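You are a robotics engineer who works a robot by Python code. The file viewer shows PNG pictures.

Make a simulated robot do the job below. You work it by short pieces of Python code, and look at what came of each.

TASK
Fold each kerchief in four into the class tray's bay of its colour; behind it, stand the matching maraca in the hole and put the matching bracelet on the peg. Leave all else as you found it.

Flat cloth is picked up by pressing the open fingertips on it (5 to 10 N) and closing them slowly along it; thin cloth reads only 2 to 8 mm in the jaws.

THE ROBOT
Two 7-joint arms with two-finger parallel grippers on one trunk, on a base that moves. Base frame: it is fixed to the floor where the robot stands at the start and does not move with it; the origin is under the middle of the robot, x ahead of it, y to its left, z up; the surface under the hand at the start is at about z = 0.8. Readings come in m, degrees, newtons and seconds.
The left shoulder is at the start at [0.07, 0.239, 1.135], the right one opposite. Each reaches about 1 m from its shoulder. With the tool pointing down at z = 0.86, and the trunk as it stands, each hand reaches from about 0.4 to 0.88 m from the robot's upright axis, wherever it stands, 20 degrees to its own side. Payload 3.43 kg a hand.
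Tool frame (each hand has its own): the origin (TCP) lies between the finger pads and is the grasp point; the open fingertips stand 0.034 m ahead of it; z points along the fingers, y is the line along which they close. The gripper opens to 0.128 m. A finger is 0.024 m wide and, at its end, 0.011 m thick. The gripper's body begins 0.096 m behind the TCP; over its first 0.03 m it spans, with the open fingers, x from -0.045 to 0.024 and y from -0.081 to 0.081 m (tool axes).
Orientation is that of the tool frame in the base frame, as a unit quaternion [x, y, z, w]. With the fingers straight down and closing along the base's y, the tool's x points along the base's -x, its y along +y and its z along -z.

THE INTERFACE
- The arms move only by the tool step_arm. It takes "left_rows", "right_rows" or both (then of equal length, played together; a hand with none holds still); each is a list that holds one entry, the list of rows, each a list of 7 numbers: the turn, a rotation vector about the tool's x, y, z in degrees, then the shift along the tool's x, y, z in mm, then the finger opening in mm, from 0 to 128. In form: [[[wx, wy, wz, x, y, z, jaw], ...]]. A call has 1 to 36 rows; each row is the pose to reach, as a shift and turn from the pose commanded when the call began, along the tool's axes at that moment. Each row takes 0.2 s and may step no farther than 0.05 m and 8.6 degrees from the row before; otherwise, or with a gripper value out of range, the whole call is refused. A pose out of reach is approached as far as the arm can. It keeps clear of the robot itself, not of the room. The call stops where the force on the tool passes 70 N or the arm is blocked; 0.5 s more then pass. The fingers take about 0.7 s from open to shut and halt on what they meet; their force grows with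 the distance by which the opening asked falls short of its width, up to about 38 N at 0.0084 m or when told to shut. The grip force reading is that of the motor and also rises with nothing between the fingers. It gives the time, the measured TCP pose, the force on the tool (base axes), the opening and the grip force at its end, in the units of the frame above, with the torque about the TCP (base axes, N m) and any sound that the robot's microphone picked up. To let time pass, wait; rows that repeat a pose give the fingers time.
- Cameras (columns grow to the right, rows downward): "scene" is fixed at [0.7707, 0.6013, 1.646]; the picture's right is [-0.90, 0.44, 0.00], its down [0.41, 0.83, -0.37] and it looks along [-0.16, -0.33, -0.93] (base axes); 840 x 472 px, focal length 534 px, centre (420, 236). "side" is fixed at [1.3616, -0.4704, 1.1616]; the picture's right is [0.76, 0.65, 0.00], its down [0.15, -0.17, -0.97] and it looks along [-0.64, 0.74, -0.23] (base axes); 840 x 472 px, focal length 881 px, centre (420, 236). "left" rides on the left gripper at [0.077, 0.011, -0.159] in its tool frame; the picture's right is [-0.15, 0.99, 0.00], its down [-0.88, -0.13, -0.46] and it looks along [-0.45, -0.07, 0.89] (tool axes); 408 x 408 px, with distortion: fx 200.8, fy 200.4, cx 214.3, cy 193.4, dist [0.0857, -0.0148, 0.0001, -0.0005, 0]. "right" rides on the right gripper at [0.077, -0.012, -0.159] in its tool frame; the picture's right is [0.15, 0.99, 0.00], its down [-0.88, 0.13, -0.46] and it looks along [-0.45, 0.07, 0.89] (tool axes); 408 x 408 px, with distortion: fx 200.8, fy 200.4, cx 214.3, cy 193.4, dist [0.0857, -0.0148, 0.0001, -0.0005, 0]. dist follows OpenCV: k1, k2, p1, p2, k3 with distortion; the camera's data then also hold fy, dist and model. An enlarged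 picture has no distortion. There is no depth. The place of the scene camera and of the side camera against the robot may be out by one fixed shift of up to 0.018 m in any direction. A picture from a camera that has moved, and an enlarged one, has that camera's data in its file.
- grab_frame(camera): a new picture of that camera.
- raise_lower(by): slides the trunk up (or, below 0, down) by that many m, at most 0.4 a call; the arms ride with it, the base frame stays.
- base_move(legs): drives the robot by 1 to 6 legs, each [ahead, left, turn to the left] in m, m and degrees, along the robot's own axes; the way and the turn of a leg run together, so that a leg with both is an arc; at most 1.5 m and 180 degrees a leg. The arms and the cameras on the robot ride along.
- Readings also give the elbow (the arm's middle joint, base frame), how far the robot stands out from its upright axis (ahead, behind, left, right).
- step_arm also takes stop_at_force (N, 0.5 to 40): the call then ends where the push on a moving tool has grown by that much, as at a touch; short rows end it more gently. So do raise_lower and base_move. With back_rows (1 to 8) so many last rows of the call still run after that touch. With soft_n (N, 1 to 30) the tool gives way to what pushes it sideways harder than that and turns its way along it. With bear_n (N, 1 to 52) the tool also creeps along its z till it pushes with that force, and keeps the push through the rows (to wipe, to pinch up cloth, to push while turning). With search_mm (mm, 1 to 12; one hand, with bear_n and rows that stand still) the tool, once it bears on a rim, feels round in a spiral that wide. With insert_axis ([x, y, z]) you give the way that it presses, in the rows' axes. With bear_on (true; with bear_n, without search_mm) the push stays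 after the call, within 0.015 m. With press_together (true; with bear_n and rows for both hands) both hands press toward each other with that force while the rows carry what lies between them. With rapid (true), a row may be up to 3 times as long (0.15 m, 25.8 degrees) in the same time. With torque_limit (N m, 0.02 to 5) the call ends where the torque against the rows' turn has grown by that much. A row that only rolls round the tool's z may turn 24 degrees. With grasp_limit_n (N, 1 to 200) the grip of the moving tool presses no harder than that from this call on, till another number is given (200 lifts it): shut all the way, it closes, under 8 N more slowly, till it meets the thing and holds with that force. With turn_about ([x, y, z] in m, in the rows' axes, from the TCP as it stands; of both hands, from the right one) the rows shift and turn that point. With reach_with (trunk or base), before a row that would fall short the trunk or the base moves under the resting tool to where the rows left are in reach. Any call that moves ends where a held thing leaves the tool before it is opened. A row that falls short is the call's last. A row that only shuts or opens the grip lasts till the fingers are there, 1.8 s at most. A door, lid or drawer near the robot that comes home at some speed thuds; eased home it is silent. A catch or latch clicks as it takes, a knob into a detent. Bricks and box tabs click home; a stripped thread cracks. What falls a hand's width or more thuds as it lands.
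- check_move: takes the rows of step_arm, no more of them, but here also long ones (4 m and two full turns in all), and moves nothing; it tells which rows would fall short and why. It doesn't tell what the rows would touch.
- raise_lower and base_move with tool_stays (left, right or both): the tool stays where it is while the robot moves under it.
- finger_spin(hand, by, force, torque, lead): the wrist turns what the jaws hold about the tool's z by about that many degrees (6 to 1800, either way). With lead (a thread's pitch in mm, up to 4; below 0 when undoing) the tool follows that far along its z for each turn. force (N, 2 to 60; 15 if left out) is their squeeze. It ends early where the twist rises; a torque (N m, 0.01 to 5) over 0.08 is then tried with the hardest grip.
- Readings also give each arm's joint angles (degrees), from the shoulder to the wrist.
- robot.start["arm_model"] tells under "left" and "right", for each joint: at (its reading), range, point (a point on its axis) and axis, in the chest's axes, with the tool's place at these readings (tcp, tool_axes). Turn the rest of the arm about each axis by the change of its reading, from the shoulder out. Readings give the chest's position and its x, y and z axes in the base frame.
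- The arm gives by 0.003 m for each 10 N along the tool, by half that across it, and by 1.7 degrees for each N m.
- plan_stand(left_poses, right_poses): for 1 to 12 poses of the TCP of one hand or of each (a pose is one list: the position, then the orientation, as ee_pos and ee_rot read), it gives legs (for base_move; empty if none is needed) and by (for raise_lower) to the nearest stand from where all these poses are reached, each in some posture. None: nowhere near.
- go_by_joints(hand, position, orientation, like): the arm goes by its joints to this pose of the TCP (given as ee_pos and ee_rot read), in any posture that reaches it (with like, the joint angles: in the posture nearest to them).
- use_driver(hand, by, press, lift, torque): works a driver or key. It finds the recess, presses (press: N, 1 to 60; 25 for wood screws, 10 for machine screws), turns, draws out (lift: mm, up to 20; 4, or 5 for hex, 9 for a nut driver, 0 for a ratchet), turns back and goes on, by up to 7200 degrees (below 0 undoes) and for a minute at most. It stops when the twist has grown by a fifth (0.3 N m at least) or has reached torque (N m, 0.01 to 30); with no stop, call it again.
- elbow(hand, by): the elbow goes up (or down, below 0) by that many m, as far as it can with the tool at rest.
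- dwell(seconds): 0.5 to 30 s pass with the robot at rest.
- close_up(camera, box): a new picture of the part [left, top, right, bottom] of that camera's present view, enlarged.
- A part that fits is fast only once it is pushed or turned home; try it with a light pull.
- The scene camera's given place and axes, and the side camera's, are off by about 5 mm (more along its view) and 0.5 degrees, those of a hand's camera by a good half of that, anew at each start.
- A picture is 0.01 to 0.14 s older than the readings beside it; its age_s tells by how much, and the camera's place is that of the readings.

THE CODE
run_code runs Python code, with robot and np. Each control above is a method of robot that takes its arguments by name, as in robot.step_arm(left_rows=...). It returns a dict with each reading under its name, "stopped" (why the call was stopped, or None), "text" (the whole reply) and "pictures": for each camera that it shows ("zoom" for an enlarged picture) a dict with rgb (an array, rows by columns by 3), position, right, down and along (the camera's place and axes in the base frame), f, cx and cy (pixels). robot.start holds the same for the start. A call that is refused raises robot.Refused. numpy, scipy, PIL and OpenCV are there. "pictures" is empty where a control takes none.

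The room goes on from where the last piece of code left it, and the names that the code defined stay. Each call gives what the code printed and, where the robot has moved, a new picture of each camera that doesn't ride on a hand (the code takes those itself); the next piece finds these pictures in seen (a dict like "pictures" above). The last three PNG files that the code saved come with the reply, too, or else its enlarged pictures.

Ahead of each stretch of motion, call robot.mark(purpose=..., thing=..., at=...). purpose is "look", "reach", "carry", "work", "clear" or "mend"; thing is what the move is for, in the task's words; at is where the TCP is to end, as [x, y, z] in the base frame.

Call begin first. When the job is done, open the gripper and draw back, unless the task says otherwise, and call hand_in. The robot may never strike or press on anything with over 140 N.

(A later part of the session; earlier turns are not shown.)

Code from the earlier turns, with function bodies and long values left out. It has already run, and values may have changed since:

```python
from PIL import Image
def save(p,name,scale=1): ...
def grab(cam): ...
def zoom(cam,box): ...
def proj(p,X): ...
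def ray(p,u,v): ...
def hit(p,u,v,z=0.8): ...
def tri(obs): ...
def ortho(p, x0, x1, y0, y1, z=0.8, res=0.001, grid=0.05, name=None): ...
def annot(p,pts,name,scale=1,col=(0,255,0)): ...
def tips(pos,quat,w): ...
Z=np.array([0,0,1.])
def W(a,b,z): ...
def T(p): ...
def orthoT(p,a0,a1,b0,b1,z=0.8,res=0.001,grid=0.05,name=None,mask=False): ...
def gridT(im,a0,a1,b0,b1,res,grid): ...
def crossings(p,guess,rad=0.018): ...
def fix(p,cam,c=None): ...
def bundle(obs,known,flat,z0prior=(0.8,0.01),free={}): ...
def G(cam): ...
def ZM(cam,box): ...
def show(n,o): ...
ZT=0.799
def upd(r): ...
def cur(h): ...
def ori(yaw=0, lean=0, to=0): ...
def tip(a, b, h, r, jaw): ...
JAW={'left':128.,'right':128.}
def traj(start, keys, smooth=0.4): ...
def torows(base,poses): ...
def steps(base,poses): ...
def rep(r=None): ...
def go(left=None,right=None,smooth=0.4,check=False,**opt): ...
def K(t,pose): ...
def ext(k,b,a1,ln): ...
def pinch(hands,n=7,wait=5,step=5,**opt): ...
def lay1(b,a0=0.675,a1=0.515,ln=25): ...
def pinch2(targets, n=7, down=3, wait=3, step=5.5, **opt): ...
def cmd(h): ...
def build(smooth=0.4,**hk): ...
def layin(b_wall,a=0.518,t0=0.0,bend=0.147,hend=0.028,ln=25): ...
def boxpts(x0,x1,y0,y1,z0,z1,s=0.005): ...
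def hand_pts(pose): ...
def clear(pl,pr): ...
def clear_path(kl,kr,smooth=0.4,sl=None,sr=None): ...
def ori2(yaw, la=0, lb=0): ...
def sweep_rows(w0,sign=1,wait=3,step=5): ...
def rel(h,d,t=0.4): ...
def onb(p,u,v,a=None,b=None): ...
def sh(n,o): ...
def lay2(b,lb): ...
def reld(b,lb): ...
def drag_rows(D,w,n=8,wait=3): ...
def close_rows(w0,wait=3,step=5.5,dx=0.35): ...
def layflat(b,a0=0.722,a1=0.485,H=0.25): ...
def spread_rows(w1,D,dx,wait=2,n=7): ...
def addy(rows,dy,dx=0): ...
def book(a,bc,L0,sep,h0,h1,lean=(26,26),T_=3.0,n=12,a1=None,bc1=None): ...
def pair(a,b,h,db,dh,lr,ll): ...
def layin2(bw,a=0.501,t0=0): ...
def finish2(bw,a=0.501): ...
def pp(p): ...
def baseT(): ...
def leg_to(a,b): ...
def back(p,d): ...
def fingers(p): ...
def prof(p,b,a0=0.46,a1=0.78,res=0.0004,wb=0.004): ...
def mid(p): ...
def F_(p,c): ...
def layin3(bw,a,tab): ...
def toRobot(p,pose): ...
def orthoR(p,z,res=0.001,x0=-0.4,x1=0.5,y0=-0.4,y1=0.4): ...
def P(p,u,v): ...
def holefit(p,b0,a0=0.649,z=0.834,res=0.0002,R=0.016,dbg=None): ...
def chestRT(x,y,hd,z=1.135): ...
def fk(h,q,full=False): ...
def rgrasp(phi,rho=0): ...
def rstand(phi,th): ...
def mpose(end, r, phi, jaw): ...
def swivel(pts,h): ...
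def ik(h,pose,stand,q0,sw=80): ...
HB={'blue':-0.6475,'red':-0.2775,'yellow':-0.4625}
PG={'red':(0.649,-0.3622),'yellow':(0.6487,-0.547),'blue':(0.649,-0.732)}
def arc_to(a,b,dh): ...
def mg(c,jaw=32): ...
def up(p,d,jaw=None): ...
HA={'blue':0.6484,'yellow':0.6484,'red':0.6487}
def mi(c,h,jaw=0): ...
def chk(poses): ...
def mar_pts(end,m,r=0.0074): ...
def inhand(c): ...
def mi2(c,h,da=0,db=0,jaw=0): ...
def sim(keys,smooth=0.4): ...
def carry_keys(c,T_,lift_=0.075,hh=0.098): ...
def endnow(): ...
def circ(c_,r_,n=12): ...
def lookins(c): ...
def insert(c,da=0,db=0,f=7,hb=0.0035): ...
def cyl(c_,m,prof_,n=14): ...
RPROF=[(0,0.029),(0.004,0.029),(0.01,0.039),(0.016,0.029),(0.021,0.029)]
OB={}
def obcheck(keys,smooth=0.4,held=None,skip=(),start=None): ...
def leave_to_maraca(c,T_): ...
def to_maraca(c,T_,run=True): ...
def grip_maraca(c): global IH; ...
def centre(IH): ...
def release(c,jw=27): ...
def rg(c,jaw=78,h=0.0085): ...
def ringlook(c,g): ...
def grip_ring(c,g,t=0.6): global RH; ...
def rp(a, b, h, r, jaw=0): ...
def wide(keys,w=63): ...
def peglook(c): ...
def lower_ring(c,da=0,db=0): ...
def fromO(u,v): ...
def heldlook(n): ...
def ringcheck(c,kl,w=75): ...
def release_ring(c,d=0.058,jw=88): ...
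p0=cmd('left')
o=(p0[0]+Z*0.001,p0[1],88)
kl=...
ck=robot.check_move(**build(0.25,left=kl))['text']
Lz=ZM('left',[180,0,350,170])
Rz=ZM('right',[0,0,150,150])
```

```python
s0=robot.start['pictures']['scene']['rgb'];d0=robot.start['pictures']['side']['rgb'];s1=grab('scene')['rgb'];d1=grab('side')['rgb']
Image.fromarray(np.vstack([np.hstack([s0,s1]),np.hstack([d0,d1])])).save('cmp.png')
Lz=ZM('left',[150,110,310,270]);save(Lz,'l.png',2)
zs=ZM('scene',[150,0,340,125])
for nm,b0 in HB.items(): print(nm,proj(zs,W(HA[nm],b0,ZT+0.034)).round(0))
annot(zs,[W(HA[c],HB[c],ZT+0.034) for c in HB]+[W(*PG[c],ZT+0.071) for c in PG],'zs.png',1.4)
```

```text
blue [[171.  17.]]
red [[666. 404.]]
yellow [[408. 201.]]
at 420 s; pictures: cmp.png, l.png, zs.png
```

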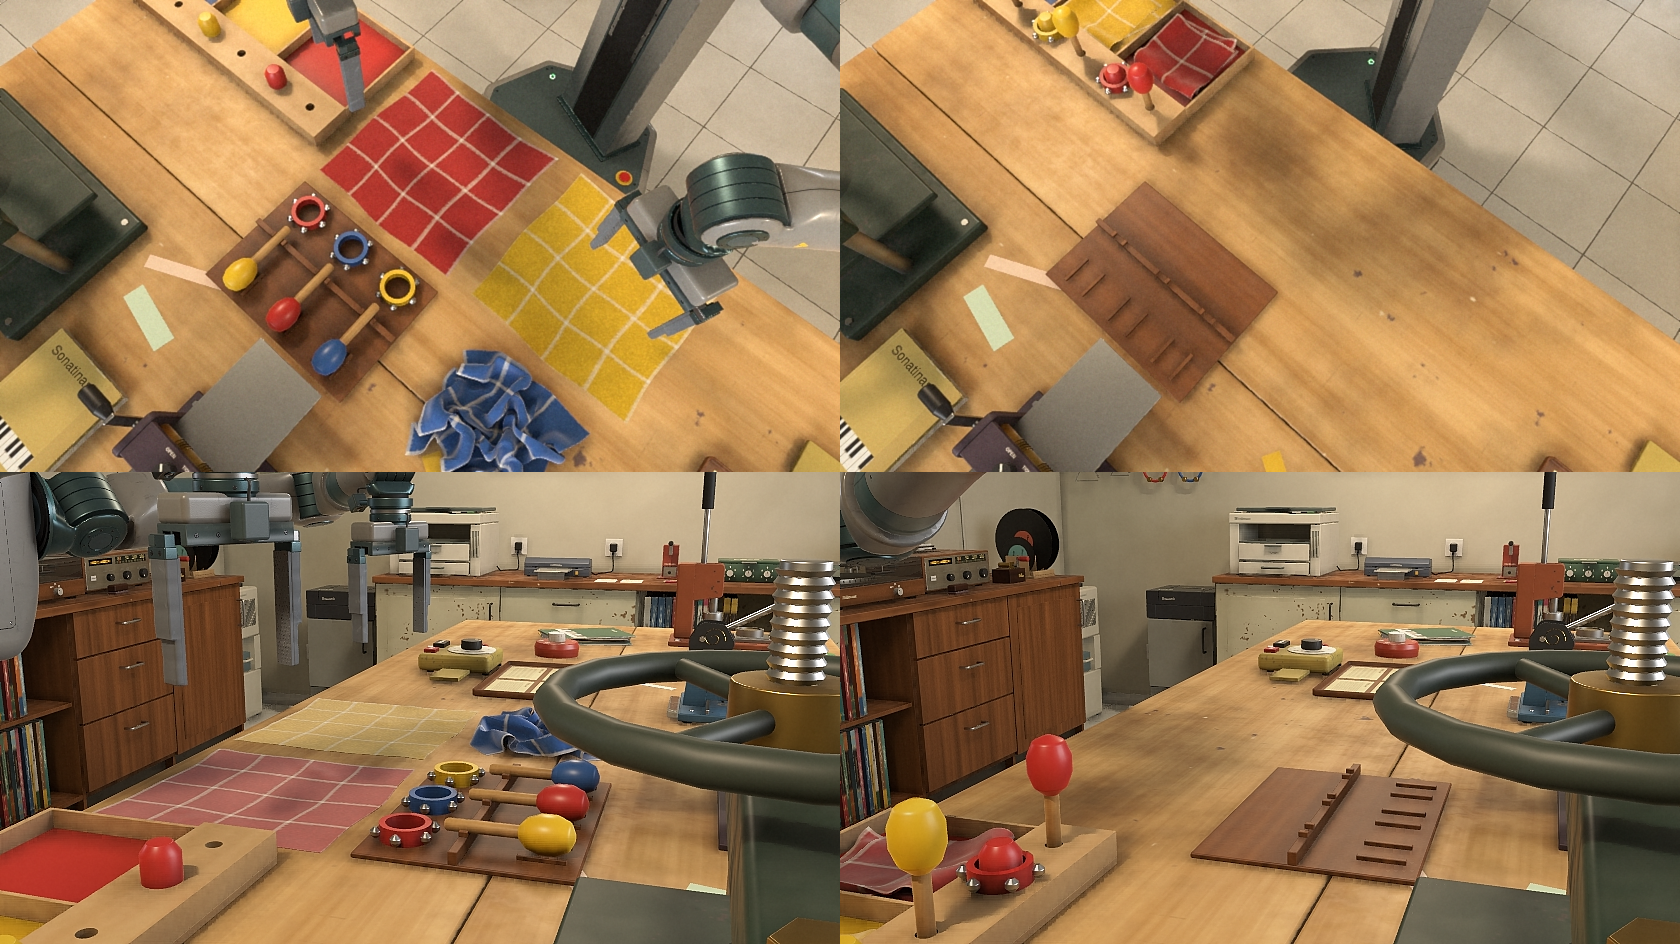

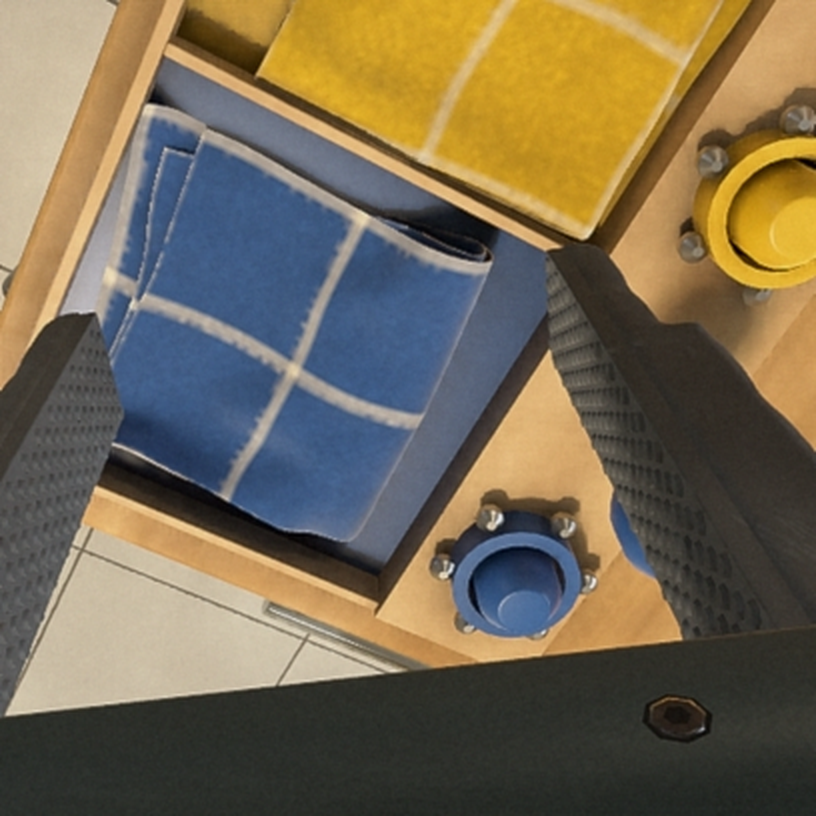

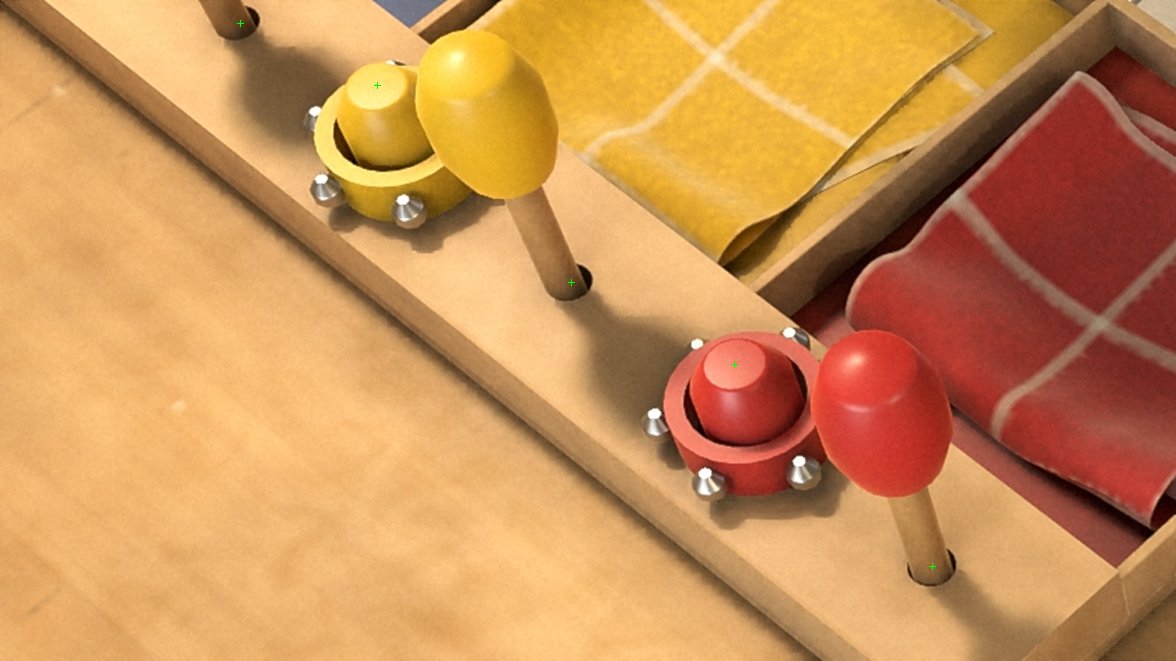

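```python
from PIL import Image
for cam in ("scene","side"):
    r = robot.grab_frame(camera=cam)
    p = r["pictures"][cam]
    Image.fromarray(np.asarray(p["rgb"]).astype(np.uint8)).save(f"final_{cam}.png")
print(r["text"][:1500])
```

```text
taken
at 420 s; pictures: final_scene.png, final_side.png
```

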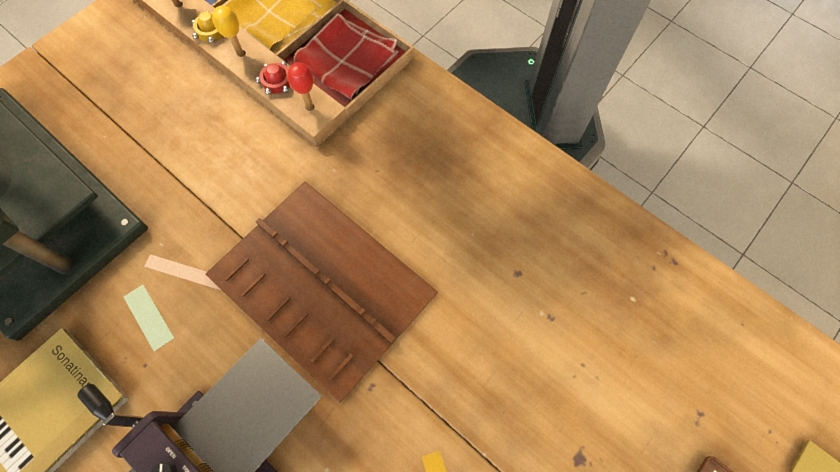

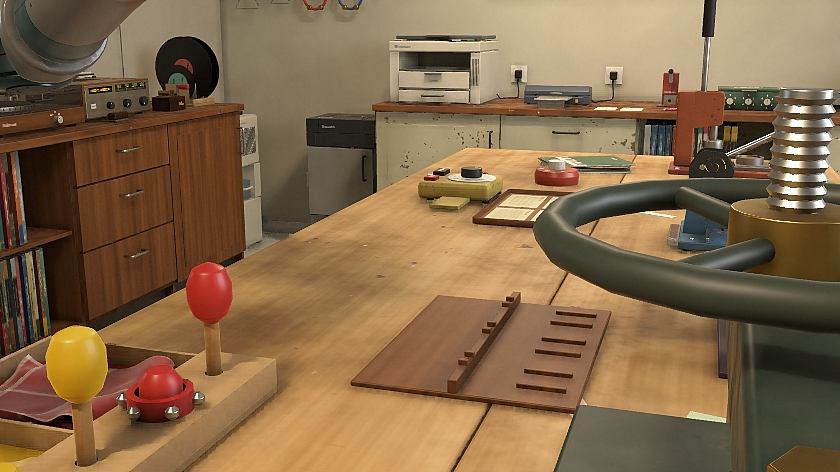

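Request:
hand_in()

```text
Handed in.
```

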